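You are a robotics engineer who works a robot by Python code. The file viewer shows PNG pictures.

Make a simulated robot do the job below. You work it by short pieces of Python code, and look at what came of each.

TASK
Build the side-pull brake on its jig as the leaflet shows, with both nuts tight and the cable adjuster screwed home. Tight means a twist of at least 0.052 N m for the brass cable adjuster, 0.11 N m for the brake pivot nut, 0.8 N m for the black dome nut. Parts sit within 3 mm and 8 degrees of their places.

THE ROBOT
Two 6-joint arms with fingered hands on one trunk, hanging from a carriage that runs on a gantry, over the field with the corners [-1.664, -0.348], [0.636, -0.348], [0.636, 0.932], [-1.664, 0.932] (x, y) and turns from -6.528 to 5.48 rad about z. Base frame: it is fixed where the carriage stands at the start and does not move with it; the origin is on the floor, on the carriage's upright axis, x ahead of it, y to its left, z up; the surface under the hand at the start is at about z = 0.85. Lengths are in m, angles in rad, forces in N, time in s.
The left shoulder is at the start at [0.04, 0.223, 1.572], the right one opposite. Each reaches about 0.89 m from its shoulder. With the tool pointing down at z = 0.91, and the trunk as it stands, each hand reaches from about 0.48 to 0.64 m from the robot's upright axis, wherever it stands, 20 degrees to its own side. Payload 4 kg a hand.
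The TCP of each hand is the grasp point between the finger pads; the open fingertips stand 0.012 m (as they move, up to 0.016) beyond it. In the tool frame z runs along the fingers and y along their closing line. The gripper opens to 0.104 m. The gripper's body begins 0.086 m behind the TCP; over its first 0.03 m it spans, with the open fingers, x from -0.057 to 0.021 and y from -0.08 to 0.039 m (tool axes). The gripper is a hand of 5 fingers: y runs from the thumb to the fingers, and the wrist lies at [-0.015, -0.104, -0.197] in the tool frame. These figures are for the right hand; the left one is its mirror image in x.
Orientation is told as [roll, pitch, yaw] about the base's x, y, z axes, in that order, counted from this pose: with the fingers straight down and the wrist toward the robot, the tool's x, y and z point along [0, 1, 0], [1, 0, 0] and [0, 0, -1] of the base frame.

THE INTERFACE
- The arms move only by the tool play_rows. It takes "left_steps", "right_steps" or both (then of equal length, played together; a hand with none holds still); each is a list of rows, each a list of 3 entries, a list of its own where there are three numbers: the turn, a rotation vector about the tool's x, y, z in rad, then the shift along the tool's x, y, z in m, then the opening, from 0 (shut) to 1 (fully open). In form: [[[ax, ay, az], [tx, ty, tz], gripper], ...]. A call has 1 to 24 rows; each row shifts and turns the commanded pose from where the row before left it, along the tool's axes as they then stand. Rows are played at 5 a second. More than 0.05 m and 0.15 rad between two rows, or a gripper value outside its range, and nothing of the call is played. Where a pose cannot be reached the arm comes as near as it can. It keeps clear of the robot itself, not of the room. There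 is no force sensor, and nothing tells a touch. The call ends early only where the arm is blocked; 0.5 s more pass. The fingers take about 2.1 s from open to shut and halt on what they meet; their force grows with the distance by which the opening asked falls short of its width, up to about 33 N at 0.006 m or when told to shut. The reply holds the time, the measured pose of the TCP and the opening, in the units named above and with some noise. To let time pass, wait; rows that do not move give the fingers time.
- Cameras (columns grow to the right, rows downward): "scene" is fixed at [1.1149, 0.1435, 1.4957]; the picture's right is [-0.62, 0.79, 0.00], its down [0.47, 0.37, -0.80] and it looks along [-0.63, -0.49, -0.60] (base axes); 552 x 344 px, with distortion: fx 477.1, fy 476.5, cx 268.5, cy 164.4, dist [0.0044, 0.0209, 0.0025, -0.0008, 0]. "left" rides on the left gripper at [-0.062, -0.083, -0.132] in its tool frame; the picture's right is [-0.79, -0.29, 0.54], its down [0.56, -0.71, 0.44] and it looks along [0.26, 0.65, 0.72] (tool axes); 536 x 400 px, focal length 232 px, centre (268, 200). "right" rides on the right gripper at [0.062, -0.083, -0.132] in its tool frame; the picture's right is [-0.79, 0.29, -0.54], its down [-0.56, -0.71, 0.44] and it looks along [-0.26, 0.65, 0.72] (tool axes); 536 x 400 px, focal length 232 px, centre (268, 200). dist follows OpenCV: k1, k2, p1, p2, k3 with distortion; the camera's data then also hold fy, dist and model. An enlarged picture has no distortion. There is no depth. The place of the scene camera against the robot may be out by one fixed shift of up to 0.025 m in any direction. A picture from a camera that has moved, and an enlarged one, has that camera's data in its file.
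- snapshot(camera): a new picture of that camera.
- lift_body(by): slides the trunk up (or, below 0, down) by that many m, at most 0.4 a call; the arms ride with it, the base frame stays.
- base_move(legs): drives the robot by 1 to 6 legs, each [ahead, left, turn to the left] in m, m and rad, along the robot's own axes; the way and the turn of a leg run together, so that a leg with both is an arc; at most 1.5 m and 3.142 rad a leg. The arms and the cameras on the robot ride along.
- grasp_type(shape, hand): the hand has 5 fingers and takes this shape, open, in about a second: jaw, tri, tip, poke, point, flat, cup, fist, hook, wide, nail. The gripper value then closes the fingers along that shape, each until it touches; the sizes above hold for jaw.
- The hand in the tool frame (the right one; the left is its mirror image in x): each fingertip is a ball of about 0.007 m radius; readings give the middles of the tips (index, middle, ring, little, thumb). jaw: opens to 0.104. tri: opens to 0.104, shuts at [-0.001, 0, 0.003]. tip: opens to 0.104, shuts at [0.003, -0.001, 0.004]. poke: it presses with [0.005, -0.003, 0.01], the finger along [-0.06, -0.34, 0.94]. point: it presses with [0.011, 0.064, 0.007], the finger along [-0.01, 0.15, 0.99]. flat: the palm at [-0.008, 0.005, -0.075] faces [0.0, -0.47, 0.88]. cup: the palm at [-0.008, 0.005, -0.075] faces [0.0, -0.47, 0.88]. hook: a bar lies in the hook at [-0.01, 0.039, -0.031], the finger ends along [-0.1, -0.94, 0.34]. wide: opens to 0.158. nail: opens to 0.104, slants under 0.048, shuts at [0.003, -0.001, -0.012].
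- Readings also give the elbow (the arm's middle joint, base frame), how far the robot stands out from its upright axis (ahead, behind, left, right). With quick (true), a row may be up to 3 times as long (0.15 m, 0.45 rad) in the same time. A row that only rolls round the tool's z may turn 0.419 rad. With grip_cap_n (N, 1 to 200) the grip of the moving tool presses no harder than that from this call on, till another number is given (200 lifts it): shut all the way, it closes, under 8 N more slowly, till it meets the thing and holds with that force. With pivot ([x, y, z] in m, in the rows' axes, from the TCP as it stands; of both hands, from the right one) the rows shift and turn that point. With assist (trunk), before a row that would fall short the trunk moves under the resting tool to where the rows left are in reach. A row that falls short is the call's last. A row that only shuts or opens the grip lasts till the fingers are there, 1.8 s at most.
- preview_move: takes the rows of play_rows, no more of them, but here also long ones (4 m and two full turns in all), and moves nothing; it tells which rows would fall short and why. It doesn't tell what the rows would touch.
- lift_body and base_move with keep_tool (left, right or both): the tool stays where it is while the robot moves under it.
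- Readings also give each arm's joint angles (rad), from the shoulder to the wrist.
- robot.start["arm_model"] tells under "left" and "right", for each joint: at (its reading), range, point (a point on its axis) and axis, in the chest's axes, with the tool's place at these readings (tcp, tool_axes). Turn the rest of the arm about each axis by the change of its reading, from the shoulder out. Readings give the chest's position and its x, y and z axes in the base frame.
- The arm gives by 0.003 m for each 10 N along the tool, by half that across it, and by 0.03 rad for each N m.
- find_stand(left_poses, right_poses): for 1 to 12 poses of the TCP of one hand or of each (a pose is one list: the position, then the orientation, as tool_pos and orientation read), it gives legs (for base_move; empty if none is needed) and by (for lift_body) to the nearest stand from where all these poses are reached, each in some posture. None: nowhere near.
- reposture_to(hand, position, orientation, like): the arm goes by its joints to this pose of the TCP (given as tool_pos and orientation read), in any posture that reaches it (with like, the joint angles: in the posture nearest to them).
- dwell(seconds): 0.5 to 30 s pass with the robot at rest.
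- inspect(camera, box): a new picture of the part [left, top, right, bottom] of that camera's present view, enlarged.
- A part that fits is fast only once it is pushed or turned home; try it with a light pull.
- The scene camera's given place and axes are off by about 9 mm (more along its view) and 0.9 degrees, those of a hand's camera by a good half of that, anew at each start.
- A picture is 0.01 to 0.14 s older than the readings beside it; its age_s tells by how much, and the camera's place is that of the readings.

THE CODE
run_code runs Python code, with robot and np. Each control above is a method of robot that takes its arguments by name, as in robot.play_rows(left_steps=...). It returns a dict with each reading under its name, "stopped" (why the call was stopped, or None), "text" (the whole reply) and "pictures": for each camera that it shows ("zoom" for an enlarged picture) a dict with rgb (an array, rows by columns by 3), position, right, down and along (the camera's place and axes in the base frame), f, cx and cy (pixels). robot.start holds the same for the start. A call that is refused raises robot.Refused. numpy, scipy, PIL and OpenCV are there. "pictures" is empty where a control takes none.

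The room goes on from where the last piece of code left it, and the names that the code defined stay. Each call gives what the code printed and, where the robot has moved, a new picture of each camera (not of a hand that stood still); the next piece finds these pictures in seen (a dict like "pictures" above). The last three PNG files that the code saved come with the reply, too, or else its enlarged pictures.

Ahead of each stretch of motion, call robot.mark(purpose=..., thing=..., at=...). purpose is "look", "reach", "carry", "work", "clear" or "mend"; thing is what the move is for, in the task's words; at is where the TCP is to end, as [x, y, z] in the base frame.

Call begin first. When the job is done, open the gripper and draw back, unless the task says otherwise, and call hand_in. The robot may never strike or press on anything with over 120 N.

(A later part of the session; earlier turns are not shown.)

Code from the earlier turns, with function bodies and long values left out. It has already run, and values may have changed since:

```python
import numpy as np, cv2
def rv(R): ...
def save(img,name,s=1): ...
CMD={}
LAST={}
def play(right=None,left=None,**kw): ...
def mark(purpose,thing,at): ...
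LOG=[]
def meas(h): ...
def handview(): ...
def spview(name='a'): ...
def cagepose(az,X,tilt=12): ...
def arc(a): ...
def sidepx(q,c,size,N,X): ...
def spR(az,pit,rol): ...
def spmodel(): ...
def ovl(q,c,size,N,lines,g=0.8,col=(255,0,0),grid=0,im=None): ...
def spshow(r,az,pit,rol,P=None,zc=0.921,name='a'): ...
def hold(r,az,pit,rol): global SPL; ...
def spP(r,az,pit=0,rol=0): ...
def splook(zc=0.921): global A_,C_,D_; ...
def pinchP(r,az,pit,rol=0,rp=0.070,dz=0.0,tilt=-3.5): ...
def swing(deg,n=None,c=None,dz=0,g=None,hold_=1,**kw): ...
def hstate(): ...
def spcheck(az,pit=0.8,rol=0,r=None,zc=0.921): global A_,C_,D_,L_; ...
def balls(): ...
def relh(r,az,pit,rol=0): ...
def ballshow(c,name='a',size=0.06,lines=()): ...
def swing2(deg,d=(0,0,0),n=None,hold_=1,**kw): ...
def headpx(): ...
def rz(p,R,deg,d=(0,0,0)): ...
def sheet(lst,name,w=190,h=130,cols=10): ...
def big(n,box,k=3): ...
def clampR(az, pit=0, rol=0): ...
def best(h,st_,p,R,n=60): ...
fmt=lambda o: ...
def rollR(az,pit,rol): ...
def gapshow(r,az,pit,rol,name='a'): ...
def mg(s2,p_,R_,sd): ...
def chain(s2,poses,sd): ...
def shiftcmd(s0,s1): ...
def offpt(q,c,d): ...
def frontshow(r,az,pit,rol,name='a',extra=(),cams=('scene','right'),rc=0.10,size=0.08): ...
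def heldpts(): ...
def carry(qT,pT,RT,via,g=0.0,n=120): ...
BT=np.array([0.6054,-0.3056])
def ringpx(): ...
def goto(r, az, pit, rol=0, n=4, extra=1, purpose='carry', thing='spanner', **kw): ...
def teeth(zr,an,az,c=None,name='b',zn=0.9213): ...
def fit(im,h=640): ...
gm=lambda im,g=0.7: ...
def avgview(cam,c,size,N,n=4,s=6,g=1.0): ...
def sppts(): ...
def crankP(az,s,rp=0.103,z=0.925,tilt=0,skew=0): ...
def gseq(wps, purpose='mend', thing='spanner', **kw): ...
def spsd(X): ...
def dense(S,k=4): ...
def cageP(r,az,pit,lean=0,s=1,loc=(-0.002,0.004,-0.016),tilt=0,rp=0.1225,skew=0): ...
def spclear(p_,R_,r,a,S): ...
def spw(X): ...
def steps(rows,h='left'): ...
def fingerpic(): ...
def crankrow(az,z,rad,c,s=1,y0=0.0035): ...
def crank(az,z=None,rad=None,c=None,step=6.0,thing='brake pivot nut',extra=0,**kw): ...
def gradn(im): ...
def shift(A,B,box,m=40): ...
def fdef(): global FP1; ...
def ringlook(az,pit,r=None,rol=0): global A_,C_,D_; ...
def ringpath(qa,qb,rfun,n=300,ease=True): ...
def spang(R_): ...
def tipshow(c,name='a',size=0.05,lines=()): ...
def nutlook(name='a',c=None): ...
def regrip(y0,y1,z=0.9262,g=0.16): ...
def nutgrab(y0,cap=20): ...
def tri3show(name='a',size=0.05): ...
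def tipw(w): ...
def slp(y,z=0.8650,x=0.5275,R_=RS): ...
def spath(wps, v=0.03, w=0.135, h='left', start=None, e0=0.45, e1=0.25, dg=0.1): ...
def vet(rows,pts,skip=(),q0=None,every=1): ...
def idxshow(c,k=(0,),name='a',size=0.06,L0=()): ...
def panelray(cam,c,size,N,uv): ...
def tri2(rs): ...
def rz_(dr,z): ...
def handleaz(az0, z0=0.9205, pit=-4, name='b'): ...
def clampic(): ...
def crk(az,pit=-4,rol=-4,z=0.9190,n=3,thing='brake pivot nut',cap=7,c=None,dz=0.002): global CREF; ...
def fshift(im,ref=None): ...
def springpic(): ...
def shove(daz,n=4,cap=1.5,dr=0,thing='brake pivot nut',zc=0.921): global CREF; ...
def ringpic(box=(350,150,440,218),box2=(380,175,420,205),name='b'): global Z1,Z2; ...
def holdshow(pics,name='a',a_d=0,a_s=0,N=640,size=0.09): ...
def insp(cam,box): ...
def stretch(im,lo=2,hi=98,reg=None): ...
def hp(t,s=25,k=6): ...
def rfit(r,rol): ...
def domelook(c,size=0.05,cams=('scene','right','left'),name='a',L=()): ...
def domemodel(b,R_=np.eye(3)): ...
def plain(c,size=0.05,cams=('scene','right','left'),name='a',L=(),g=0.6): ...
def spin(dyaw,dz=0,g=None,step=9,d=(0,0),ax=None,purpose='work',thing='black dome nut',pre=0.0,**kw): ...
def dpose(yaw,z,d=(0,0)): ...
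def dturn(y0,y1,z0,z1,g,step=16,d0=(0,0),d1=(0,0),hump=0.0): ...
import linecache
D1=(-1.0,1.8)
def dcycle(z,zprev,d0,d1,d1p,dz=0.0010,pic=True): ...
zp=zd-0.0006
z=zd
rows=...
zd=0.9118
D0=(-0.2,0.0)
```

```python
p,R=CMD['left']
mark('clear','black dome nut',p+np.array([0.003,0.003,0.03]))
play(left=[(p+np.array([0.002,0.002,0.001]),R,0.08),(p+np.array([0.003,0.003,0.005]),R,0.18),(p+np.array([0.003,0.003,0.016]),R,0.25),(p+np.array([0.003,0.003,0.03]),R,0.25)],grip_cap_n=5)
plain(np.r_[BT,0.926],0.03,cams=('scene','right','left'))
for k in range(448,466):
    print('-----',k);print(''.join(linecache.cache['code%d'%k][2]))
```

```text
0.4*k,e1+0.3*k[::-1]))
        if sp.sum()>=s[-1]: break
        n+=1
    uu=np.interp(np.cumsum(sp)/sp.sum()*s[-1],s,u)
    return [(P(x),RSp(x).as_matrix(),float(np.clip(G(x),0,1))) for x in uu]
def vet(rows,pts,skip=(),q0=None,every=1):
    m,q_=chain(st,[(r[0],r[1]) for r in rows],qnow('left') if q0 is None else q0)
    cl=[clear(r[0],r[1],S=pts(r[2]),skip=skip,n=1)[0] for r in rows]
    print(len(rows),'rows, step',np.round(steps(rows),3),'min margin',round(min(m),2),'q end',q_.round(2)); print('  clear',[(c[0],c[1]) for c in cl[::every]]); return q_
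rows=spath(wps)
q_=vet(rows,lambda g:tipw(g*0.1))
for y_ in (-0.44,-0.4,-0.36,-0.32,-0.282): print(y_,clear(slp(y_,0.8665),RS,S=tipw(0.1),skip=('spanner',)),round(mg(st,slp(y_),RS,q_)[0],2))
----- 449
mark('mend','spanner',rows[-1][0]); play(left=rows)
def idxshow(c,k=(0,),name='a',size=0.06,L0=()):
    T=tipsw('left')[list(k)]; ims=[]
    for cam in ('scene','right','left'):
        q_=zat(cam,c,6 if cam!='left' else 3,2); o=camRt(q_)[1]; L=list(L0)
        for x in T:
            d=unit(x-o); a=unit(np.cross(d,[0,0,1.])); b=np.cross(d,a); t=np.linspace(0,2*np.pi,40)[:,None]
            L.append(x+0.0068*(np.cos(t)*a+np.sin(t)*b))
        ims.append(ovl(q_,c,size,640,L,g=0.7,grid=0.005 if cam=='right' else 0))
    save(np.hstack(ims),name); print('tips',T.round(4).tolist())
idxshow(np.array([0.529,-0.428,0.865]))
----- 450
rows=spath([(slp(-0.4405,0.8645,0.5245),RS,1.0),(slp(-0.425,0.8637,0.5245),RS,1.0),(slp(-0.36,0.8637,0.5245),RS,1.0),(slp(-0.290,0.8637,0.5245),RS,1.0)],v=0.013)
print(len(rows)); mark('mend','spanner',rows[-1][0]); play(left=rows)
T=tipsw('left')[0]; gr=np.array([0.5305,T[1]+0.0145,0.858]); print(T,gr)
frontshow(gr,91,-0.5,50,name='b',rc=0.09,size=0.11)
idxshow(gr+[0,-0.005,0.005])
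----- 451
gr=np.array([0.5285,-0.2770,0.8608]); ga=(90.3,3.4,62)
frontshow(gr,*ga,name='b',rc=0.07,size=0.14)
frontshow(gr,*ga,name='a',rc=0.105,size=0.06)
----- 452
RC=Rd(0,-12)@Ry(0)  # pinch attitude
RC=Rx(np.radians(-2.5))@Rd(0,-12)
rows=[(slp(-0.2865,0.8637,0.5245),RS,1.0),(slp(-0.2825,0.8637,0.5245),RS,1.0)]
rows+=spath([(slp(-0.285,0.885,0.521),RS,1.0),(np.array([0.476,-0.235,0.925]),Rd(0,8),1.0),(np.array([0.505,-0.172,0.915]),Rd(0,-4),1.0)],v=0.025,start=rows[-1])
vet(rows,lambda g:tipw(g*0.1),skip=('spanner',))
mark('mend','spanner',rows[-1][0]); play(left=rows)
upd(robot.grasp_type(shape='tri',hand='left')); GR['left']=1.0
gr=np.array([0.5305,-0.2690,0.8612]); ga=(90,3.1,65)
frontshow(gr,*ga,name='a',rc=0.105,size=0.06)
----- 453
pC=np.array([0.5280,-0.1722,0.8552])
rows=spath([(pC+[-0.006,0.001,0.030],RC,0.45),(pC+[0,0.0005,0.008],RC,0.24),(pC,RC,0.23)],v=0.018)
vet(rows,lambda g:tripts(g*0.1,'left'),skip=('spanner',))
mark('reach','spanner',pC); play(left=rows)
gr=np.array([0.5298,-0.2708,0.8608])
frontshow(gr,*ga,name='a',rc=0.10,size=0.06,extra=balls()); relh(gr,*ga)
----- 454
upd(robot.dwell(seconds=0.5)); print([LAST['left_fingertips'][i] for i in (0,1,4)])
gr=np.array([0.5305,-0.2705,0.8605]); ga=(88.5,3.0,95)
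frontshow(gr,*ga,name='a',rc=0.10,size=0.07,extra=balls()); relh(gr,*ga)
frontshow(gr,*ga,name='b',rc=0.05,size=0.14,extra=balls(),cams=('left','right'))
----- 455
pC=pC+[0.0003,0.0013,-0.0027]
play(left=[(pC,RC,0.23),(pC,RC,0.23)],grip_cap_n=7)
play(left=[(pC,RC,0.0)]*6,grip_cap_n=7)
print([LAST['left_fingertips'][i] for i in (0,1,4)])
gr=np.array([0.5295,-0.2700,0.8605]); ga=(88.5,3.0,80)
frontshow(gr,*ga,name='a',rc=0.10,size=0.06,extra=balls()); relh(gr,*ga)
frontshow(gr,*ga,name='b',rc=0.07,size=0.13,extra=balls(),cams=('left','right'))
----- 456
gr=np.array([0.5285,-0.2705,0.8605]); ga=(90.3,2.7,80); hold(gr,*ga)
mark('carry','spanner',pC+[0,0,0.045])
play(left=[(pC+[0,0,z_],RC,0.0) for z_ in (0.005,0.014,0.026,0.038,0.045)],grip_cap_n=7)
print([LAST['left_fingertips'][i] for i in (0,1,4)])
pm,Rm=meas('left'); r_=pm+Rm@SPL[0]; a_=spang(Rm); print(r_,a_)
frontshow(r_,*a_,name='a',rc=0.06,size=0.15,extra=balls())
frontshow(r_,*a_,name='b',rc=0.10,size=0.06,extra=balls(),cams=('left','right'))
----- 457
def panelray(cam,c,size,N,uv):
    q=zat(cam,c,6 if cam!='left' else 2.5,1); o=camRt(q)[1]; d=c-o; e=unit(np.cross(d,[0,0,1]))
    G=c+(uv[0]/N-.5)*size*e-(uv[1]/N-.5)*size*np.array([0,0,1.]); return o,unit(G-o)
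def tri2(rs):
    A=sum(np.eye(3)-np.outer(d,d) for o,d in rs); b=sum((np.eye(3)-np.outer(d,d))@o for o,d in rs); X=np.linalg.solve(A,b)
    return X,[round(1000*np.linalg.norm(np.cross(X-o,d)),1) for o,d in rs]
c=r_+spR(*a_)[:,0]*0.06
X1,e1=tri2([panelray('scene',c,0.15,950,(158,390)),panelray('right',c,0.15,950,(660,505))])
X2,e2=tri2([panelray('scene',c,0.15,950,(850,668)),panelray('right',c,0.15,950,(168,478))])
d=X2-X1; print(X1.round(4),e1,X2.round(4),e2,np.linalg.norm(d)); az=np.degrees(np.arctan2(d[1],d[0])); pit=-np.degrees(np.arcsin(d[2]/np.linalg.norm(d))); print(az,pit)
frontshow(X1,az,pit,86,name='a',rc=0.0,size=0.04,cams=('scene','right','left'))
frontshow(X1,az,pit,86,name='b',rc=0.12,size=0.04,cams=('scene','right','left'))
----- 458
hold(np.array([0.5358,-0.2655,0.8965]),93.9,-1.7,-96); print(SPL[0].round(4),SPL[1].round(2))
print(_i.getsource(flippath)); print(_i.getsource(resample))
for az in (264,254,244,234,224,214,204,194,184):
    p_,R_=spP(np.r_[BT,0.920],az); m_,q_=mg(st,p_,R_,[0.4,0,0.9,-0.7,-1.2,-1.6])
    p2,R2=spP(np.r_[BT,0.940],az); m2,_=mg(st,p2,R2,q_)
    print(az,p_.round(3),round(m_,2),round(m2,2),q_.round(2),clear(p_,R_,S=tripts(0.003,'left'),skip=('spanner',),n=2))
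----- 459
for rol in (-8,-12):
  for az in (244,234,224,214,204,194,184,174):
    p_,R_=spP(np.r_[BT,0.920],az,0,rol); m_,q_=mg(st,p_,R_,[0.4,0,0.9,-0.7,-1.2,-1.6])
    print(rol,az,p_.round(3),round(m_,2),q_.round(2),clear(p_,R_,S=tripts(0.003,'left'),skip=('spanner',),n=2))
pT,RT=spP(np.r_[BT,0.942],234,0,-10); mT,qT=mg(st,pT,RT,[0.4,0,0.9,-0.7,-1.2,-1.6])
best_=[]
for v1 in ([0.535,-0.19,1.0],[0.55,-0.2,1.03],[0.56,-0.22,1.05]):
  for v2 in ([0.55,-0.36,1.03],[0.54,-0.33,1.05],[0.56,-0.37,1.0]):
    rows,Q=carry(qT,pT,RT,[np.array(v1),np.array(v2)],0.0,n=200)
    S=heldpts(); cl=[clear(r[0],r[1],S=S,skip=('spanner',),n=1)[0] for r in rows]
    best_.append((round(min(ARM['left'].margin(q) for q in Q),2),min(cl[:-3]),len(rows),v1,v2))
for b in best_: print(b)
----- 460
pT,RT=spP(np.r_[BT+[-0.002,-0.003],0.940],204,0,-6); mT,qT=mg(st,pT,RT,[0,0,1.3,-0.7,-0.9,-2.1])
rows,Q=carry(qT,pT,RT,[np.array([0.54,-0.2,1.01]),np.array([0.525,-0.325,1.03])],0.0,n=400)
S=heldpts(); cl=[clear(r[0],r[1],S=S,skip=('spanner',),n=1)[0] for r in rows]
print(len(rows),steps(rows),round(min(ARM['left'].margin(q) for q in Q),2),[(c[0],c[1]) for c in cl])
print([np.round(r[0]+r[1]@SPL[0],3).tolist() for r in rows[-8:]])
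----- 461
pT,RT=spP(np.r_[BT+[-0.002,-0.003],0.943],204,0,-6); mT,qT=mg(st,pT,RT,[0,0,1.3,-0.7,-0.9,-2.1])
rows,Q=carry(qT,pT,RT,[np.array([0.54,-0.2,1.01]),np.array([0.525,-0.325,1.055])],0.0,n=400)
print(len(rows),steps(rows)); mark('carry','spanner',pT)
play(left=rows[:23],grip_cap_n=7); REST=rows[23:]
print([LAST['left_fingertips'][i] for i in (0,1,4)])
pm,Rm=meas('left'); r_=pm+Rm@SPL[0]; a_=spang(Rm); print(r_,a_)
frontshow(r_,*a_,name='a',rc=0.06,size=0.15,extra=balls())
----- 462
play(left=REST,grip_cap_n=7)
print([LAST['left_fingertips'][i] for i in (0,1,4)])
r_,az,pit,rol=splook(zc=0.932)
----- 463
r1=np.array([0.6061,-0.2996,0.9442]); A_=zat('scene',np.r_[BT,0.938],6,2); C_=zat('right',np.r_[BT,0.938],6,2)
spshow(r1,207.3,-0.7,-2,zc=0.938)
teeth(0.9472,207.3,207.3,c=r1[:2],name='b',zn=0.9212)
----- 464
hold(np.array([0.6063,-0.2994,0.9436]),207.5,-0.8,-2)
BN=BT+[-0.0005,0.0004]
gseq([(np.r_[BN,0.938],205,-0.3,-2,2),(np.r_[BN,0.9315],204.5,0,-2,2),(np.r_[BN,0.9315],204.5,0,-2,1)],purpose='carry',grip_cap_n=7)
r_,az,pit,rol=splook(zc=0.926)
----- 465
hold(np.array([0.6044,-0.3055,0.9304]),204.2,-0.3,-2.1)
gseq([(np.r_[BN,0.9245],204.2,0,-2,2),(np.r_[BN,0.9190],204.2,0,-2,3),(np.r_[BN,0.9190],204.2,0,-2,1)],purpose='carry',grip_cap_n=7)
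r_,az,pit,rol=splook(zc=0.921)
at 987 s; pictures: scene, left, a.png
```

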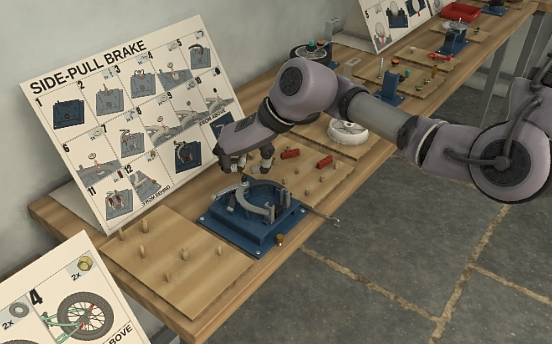

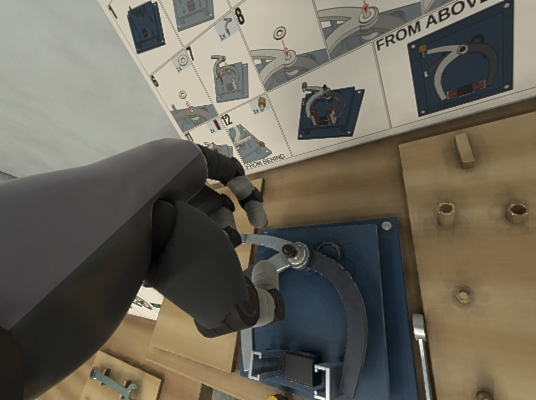

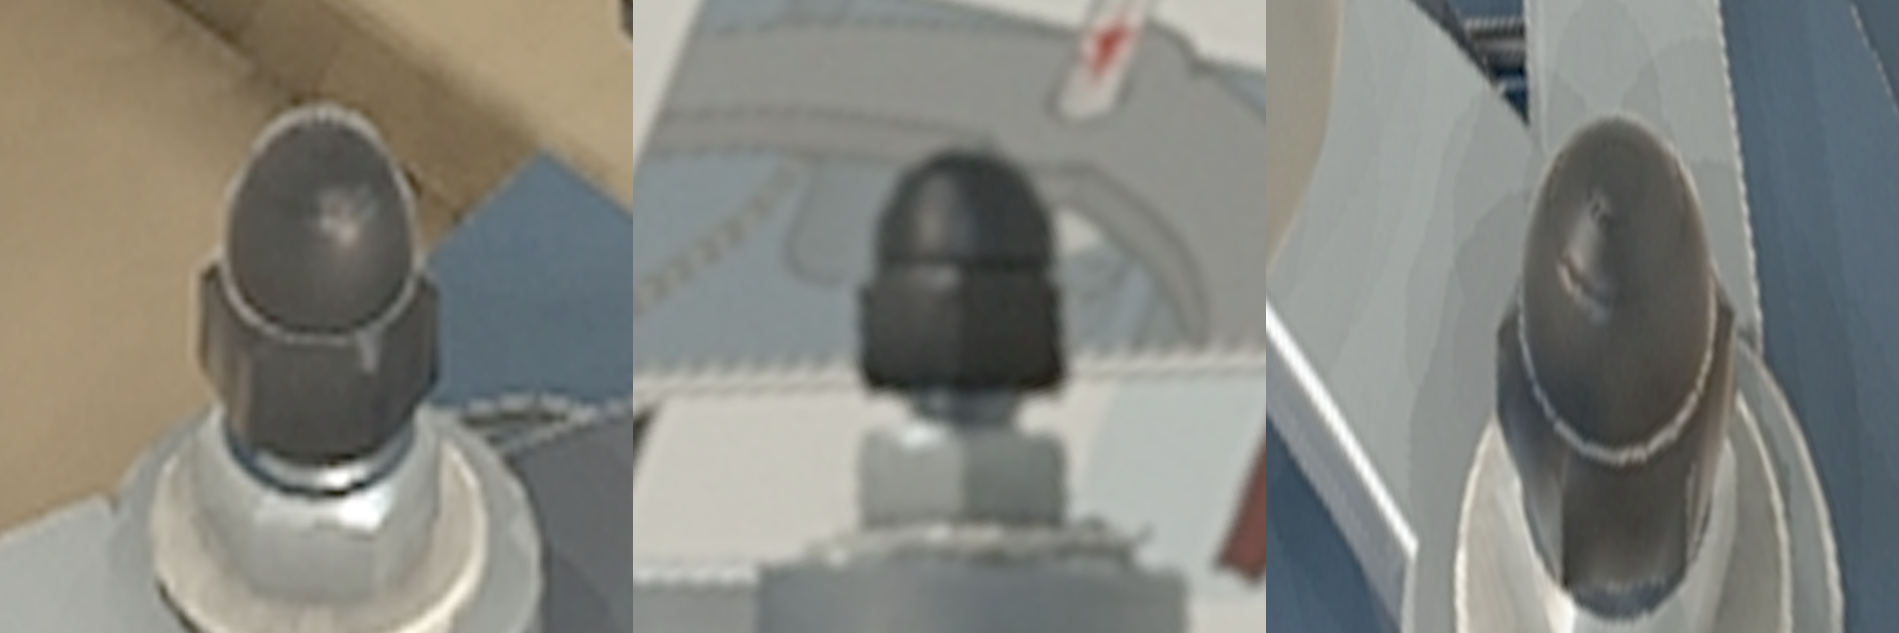

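```python
import re
def src(name):
    out=None
    for k in sorted([k for k in linecache.cache if re.fullmatch(r'code\d+',k)],key=lambda s:int(s[4:])):
        L=linecache.cache[k][2]
        for i,l in enumerate(L):
            if l.startswith('def '+name+'('):
                j=i+1
                while j<len(L) and (L[j].startswith(' ') or L[j].strip()==''): j+=1
                out=(k,''.join(L[i:j]))
    print('#',out[0] if out else None); print(out[1].rstrip() if out else name+' not found')
for n in ('play','upd','meas','spath','spR','hold','spP','spang','gseq','rz_','crk','splook','frontshow','relh','carry','clampic','fshift'): src(n)
pm,Rm=meas('left'); print((pm-CMD['left'][0])*1000,np.degrees(rv(Rm@CMD['left'][1].T)))
```

```text
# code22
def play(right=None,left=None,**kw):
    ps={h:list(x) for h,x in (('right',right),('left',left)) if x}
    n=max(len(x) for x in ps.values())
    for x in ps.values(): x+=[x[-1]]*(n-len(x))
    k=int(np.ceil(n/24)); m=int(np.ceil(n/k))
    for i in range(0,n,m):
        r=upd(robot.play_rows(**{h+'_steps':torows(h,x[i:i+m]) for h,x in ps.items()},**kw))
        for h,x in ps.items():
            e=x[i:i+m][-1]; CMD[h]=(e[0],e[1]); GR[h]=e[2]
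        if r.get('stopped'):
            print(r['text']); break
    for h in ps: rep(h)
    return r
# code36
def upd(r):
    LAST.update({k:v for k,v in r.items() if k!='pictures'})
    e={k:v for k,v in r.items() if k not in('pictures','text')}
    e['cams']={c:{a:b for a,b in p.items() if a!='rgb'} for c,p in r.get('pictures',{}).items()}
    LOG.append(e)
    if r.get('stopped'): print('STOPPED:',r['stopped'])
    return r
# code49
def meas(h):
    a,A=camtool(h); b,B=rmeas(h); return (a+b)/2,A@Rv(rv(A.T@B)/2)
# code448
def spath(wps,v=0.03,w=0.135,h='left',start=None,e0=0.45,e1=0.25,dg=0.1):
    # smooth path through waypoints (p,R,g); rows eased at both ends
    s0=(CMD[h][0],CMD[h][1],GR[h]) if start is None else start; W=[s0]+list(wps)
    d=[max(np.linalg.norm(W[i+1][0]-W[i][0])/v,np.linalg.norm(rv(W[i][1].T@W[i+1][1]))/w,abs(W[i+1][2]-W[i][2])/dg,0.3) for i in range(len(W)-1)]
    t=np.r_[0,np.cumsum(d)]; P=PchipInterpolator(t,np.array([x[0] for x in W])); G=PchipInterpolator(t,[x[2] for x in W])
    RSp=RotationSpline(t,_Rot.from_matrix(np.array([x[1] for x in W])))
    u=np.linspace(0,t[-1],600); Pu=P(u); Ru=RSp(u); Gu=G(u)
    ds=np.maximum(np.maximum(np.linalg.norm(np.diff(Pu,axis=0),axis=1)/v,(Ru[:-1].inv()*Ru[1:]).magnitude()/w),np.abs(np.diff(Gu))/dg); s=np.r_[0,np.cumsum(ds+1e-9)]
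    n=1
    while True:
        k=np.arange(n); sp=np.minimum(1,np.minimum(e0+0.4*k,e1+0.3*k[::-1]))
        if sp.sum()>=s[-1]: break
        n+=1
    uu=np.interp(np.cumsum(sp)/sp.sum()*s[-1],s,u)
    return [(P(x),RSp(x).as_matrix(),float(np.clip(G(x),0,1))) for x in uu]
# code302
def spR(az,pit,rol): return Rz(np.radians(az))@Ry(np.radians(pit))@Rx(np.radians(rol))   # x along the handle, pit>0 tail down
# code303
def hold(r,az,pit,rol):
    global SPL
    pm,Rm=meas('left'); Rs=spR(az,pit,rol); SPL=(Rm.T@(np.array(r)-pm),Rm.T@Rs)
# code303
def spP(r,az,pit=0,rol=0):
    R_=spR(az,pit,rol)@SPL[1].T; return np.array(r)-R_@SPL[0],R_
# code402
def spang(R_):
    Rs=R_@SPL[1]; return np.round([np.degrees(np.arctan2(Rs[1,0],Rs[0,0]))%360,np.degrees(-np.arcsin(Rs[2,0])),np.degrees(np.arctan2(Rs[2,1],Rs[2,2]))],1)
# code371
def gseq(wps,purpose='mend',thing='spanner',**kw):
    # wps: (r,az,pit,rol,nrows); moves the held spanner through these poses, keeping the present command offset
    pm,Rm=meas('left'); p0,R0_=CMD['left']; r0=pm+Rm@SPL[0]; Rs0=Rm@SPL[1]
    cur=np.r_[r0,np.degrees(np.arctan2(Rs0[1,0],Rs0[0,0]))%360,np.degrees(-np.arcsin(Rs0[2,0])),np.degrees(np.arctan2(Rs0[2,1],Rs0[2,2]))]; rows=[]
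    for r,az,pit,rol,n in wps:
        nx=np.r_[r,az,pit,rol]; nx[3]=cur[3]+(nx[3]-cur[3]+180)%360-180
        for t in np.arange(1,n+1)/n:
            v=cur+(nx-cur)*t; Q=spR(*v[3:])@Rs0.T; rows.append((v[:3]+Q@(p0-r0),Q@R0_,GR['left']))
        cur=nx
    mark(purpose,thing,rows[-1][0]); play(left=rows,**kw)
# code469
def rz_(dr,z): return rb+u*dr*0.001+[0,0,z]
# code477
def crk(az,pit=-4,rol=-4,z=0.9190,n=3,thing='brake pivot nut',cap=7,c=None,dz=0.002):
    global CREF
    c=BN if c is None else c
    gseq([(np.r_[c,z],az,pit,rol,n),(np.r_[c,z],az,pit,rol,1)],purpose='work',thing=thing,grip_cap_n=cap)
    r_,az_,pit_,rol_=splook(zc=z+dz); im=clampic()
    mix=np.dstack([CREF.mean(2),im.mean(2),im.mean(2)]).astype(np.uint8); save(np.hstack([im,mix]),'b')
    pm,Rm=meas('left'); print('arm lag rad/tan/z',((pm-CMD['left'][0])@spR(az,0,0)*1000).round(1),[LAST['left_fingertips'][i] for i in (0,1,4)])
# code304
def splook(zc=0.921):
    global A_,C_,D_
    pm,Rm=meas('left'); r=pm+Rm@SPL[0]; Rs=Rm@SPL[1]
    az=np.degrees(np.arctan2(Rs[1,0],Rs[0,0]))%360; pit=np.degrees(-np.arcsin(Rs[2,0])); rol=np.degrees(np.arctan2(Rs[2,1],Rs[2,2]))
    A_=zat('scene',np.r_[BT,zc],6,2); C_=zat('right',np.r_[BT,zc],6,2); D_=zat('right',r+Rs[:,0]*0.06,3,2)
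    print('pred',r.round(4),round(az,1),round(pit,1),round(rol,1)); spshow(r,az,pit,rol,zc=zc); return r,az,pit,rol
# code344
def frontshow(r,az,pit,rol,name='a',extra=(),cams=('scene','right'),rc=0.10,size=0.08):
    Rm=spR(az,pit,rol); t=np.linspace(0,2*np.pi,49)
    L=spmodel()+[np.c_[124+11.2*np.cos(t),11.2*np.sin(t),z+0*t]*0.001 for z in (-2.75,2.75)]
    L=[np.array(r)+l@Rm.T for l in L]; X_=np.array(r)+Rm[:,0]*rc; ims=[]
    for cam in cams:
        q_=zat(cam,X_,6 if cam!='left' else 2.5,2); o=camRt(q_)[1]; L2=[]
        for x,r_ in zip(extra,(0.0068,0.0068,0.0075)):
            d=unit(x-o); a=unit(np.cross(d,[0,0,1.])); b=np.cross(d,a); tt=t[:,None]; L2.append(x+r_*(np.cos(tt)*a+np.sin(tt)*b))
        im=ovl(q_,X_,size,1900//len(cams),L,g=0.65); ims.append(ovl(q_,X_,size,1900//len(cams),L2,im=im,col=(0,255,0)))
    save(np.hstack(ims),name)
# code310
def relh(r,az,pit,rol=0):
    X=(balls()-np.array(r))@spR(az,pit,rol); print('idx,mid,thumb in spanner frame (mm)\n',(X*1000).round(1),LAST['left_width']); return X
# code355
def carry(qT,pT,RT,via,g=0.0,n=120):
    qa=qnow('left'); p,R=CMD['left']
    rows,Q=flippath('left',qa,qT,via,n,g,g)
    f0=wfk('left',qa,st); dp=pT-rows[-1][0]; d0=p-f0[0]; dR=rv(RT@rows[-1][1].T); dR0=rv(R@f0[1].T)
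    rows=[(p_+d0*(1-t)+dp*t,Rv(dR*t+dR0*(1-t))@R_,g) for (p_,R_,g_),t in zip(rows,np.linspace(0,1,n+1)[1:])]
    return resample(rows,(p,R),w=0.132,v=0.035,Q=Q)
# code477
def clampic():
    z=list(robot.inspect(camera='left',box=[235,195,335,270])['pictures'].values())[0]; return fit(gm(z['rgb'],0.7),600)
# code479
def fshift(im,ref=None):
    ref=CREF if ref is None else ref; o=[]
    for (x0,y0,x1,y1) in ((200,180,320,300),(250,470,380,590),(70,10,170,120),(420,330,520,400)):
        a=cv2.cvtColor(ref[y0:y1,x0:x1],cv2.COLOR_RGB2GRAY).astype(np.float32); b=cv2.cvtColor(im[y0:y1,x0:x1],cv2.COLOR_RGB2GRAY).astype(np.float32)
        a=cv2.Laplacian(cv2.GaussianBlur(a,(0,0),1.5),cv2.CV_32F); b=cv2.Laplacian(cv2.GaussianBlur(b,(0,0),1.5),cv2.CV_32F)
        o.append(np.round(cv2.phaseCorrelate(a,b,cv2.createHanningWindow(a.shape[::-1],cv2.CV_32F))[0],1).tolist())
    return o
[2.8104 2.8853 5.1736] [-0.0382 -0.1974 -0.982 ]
at 987 s; pictures: none, as the robot has not moved
```

```python
src('torows'); src('rep')
for i,e in enumerate(LOG):
    p=e.get('left_tool_pos')
    if p is not None and abs(p[0]-0.53)<0.012 and abs(p[1]+0.17)<0.012 and p[2]<0.875: print(i,e.get('time',e.get('t')),p,np.degrees(e['left_orientation']).round(1),e['left_width'])
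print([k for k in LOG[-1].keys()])
gr=np.array([0.530,-0.2685,0.859]); ga=(90,2,88)
frontshow(gr,*ga,name='a',rc=0.06,size=0.15)
frontshow(gr,*ga,name='b',rc=0.10,size=0.06)
```

```text
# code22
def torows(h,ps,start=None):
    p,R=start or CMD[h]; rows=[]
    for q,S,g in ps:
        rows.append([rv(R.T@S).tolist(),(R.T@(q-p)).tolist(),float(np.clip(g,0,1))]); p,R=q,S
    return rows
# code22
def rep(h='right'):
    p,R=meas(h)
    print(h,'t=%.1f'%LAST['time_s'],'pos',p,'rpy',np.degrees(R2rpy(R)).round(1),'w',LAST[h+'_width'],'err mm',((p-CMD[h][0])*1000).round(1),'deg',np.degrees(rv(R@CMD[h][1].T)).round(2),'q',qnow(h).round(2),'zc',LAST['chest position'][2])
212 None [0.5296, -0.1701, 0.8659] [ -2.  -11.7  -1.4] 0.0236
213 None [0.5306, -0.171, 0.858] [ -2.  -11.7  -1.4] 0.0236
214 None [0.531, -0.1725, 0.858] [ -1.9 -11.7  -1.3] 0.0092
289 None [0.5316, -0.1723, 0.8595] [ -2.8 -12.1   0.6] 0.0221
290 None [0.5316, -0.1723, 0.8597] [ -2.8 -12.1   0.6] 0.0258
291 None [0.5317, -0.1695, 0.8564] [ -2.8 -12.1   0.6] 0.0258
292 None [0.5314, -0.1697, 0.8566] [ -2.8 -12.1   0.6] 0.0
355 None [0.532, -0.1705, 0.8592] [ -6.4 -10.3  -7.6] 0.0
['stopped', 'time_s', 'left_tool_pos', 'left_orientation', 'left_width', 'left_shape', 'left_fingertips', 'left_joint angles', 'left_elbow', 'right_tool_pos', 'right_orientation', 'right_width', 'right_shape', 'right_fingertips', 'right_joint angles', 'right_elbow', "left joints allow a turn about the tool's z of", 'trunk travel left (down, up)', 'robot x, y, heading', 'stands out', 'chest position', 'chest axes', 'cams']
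at 987 s; pictures: a.png, b.png
```

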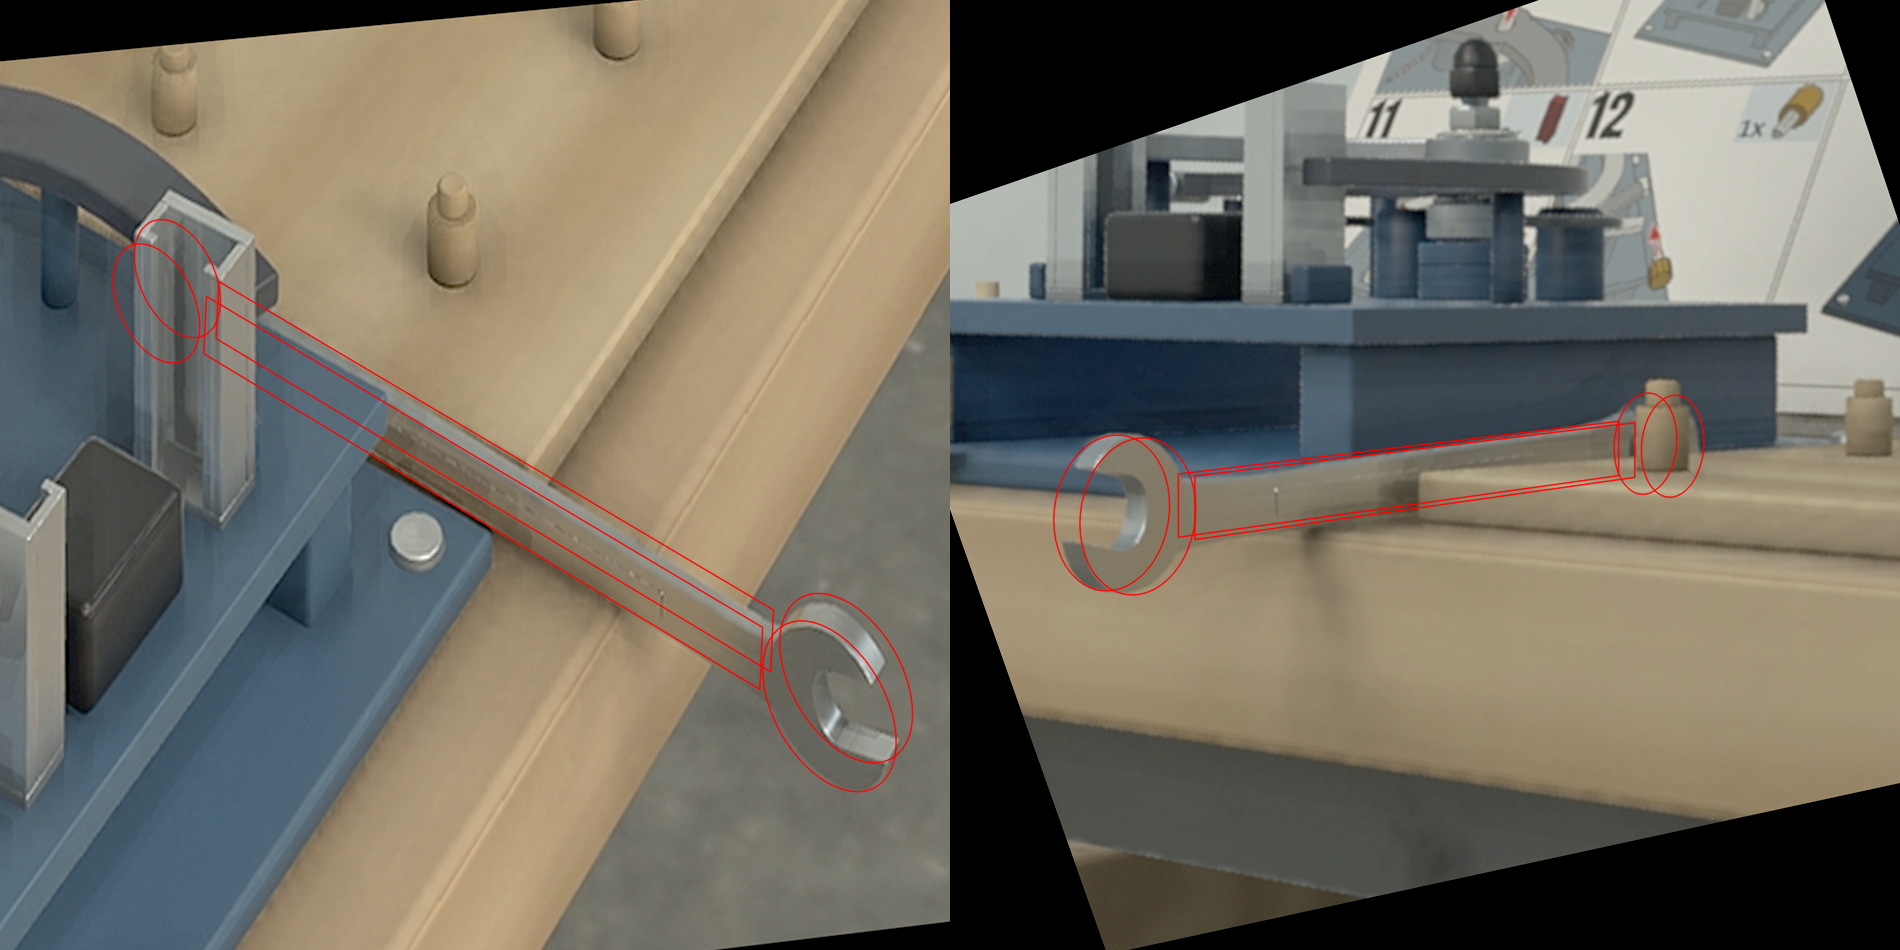

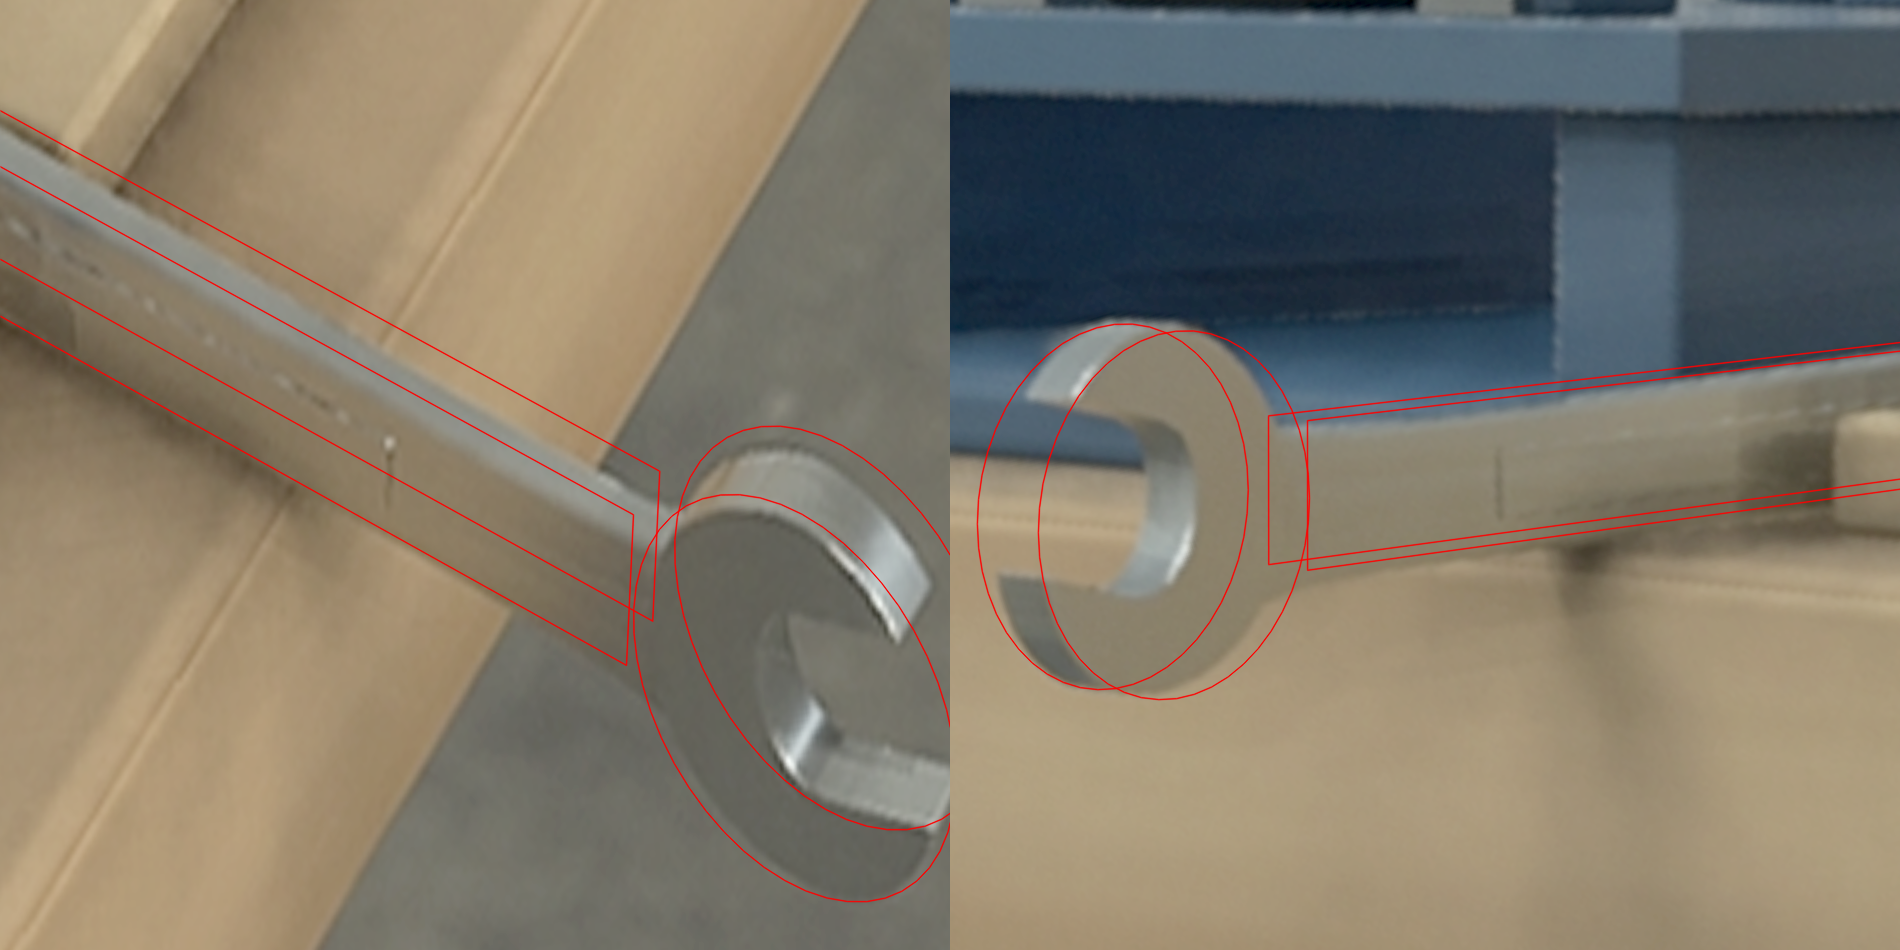

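```python
plain(np.r_[BT,0.905],0.07,cams=('right','scene'),name='a')
z=list(robot.inspect(camera='scene',box=[35,60,135,135])['pictures'].values())[0]; save(fit(z['rgb'],1400),'b')
z=list(robot.inspect(camera='left',box=[130,20,370,190])['pictures'].values())[0]; save(fit(z['rgb'],1700),'c')
```

```text
at 987 s; pictures: a.png
```

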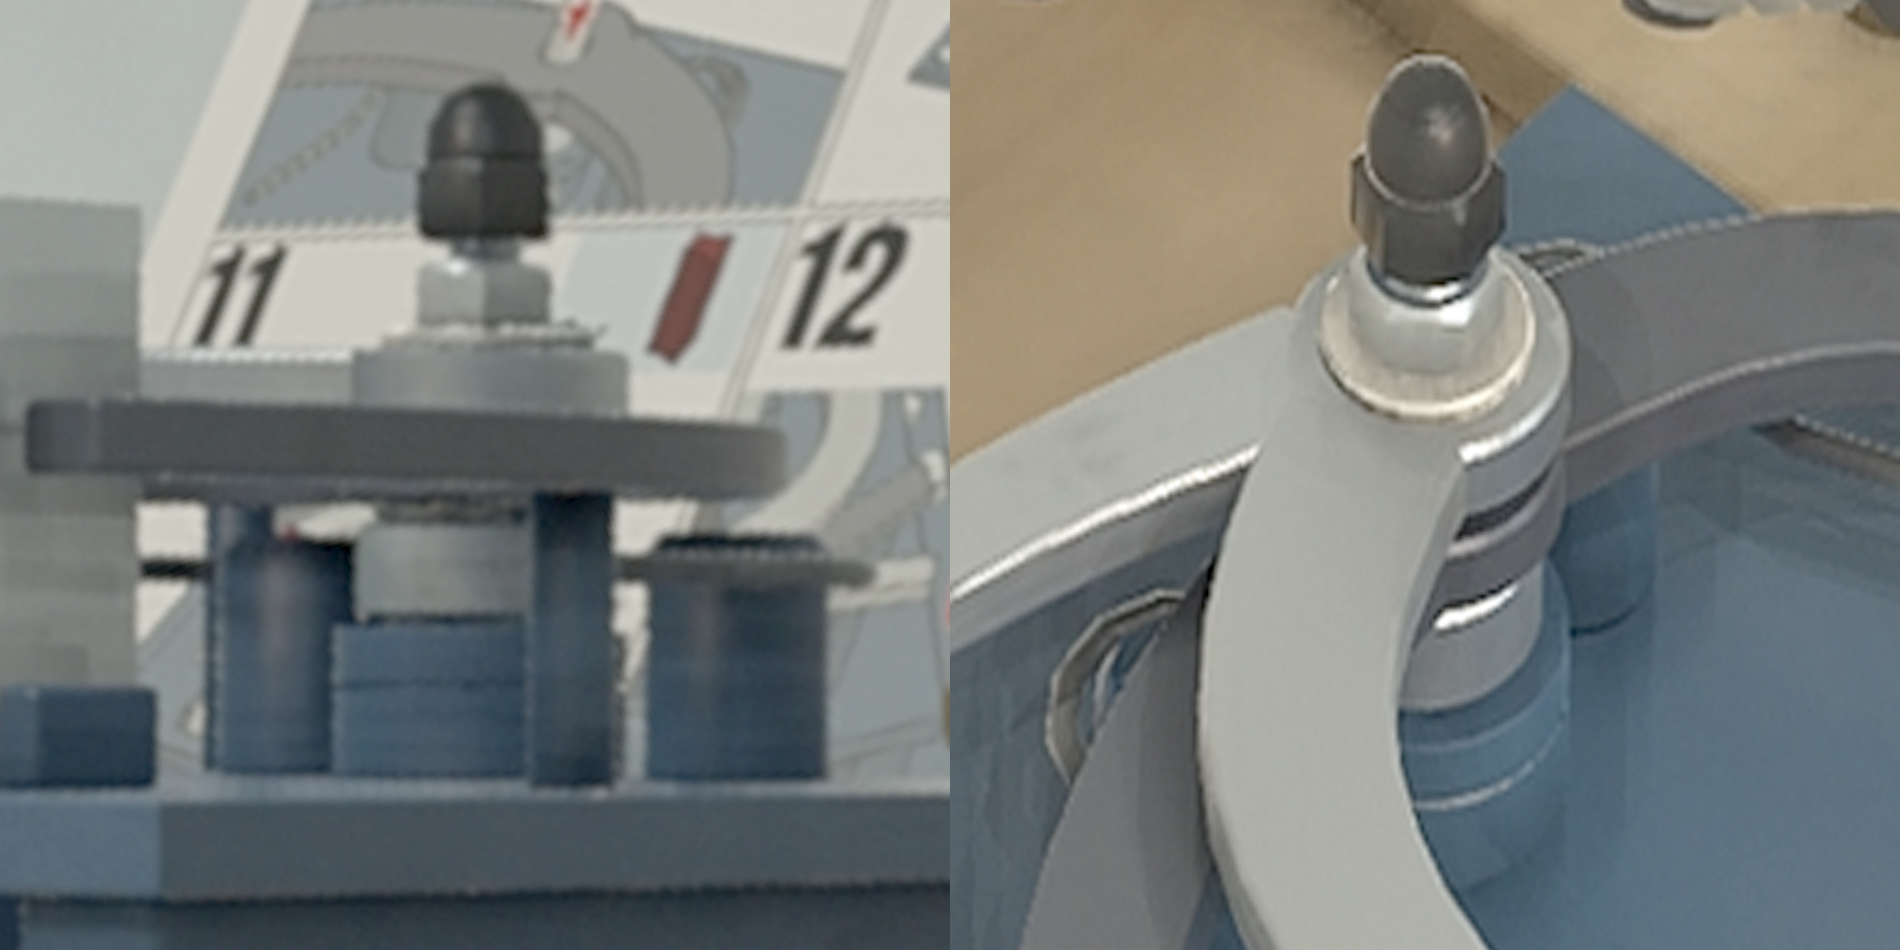

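```python
def insv(cam,box,W=1800,name='b',g=1.0):
    z=list(robot.inspect(camera=cam,box=box)['pictures'].values())[0]['rgb']; h,w=z.shape[:2]; s=min(W/w,1300/h)
    save(cv2.resize(gm(z,g) if g!=1 else z,(int(w*s),int(h*s)),interpolation=cv2.INTER_CUBIC),name)
insv('scene',[40,75,130,140],name='a')
insv('left',[200,60,330,170],name='b')
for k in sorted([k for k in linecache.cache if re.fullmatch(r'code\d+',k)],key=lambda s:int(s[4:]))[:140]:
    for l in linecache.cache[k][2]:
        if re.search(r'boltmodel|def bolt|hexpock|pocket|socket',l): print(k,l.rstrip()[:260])
```

```text
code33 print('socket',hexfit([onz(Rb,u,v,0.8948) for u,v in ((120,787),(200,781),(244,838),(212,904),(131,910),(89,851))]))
at 987 s; pictures: a.png, b.png
```

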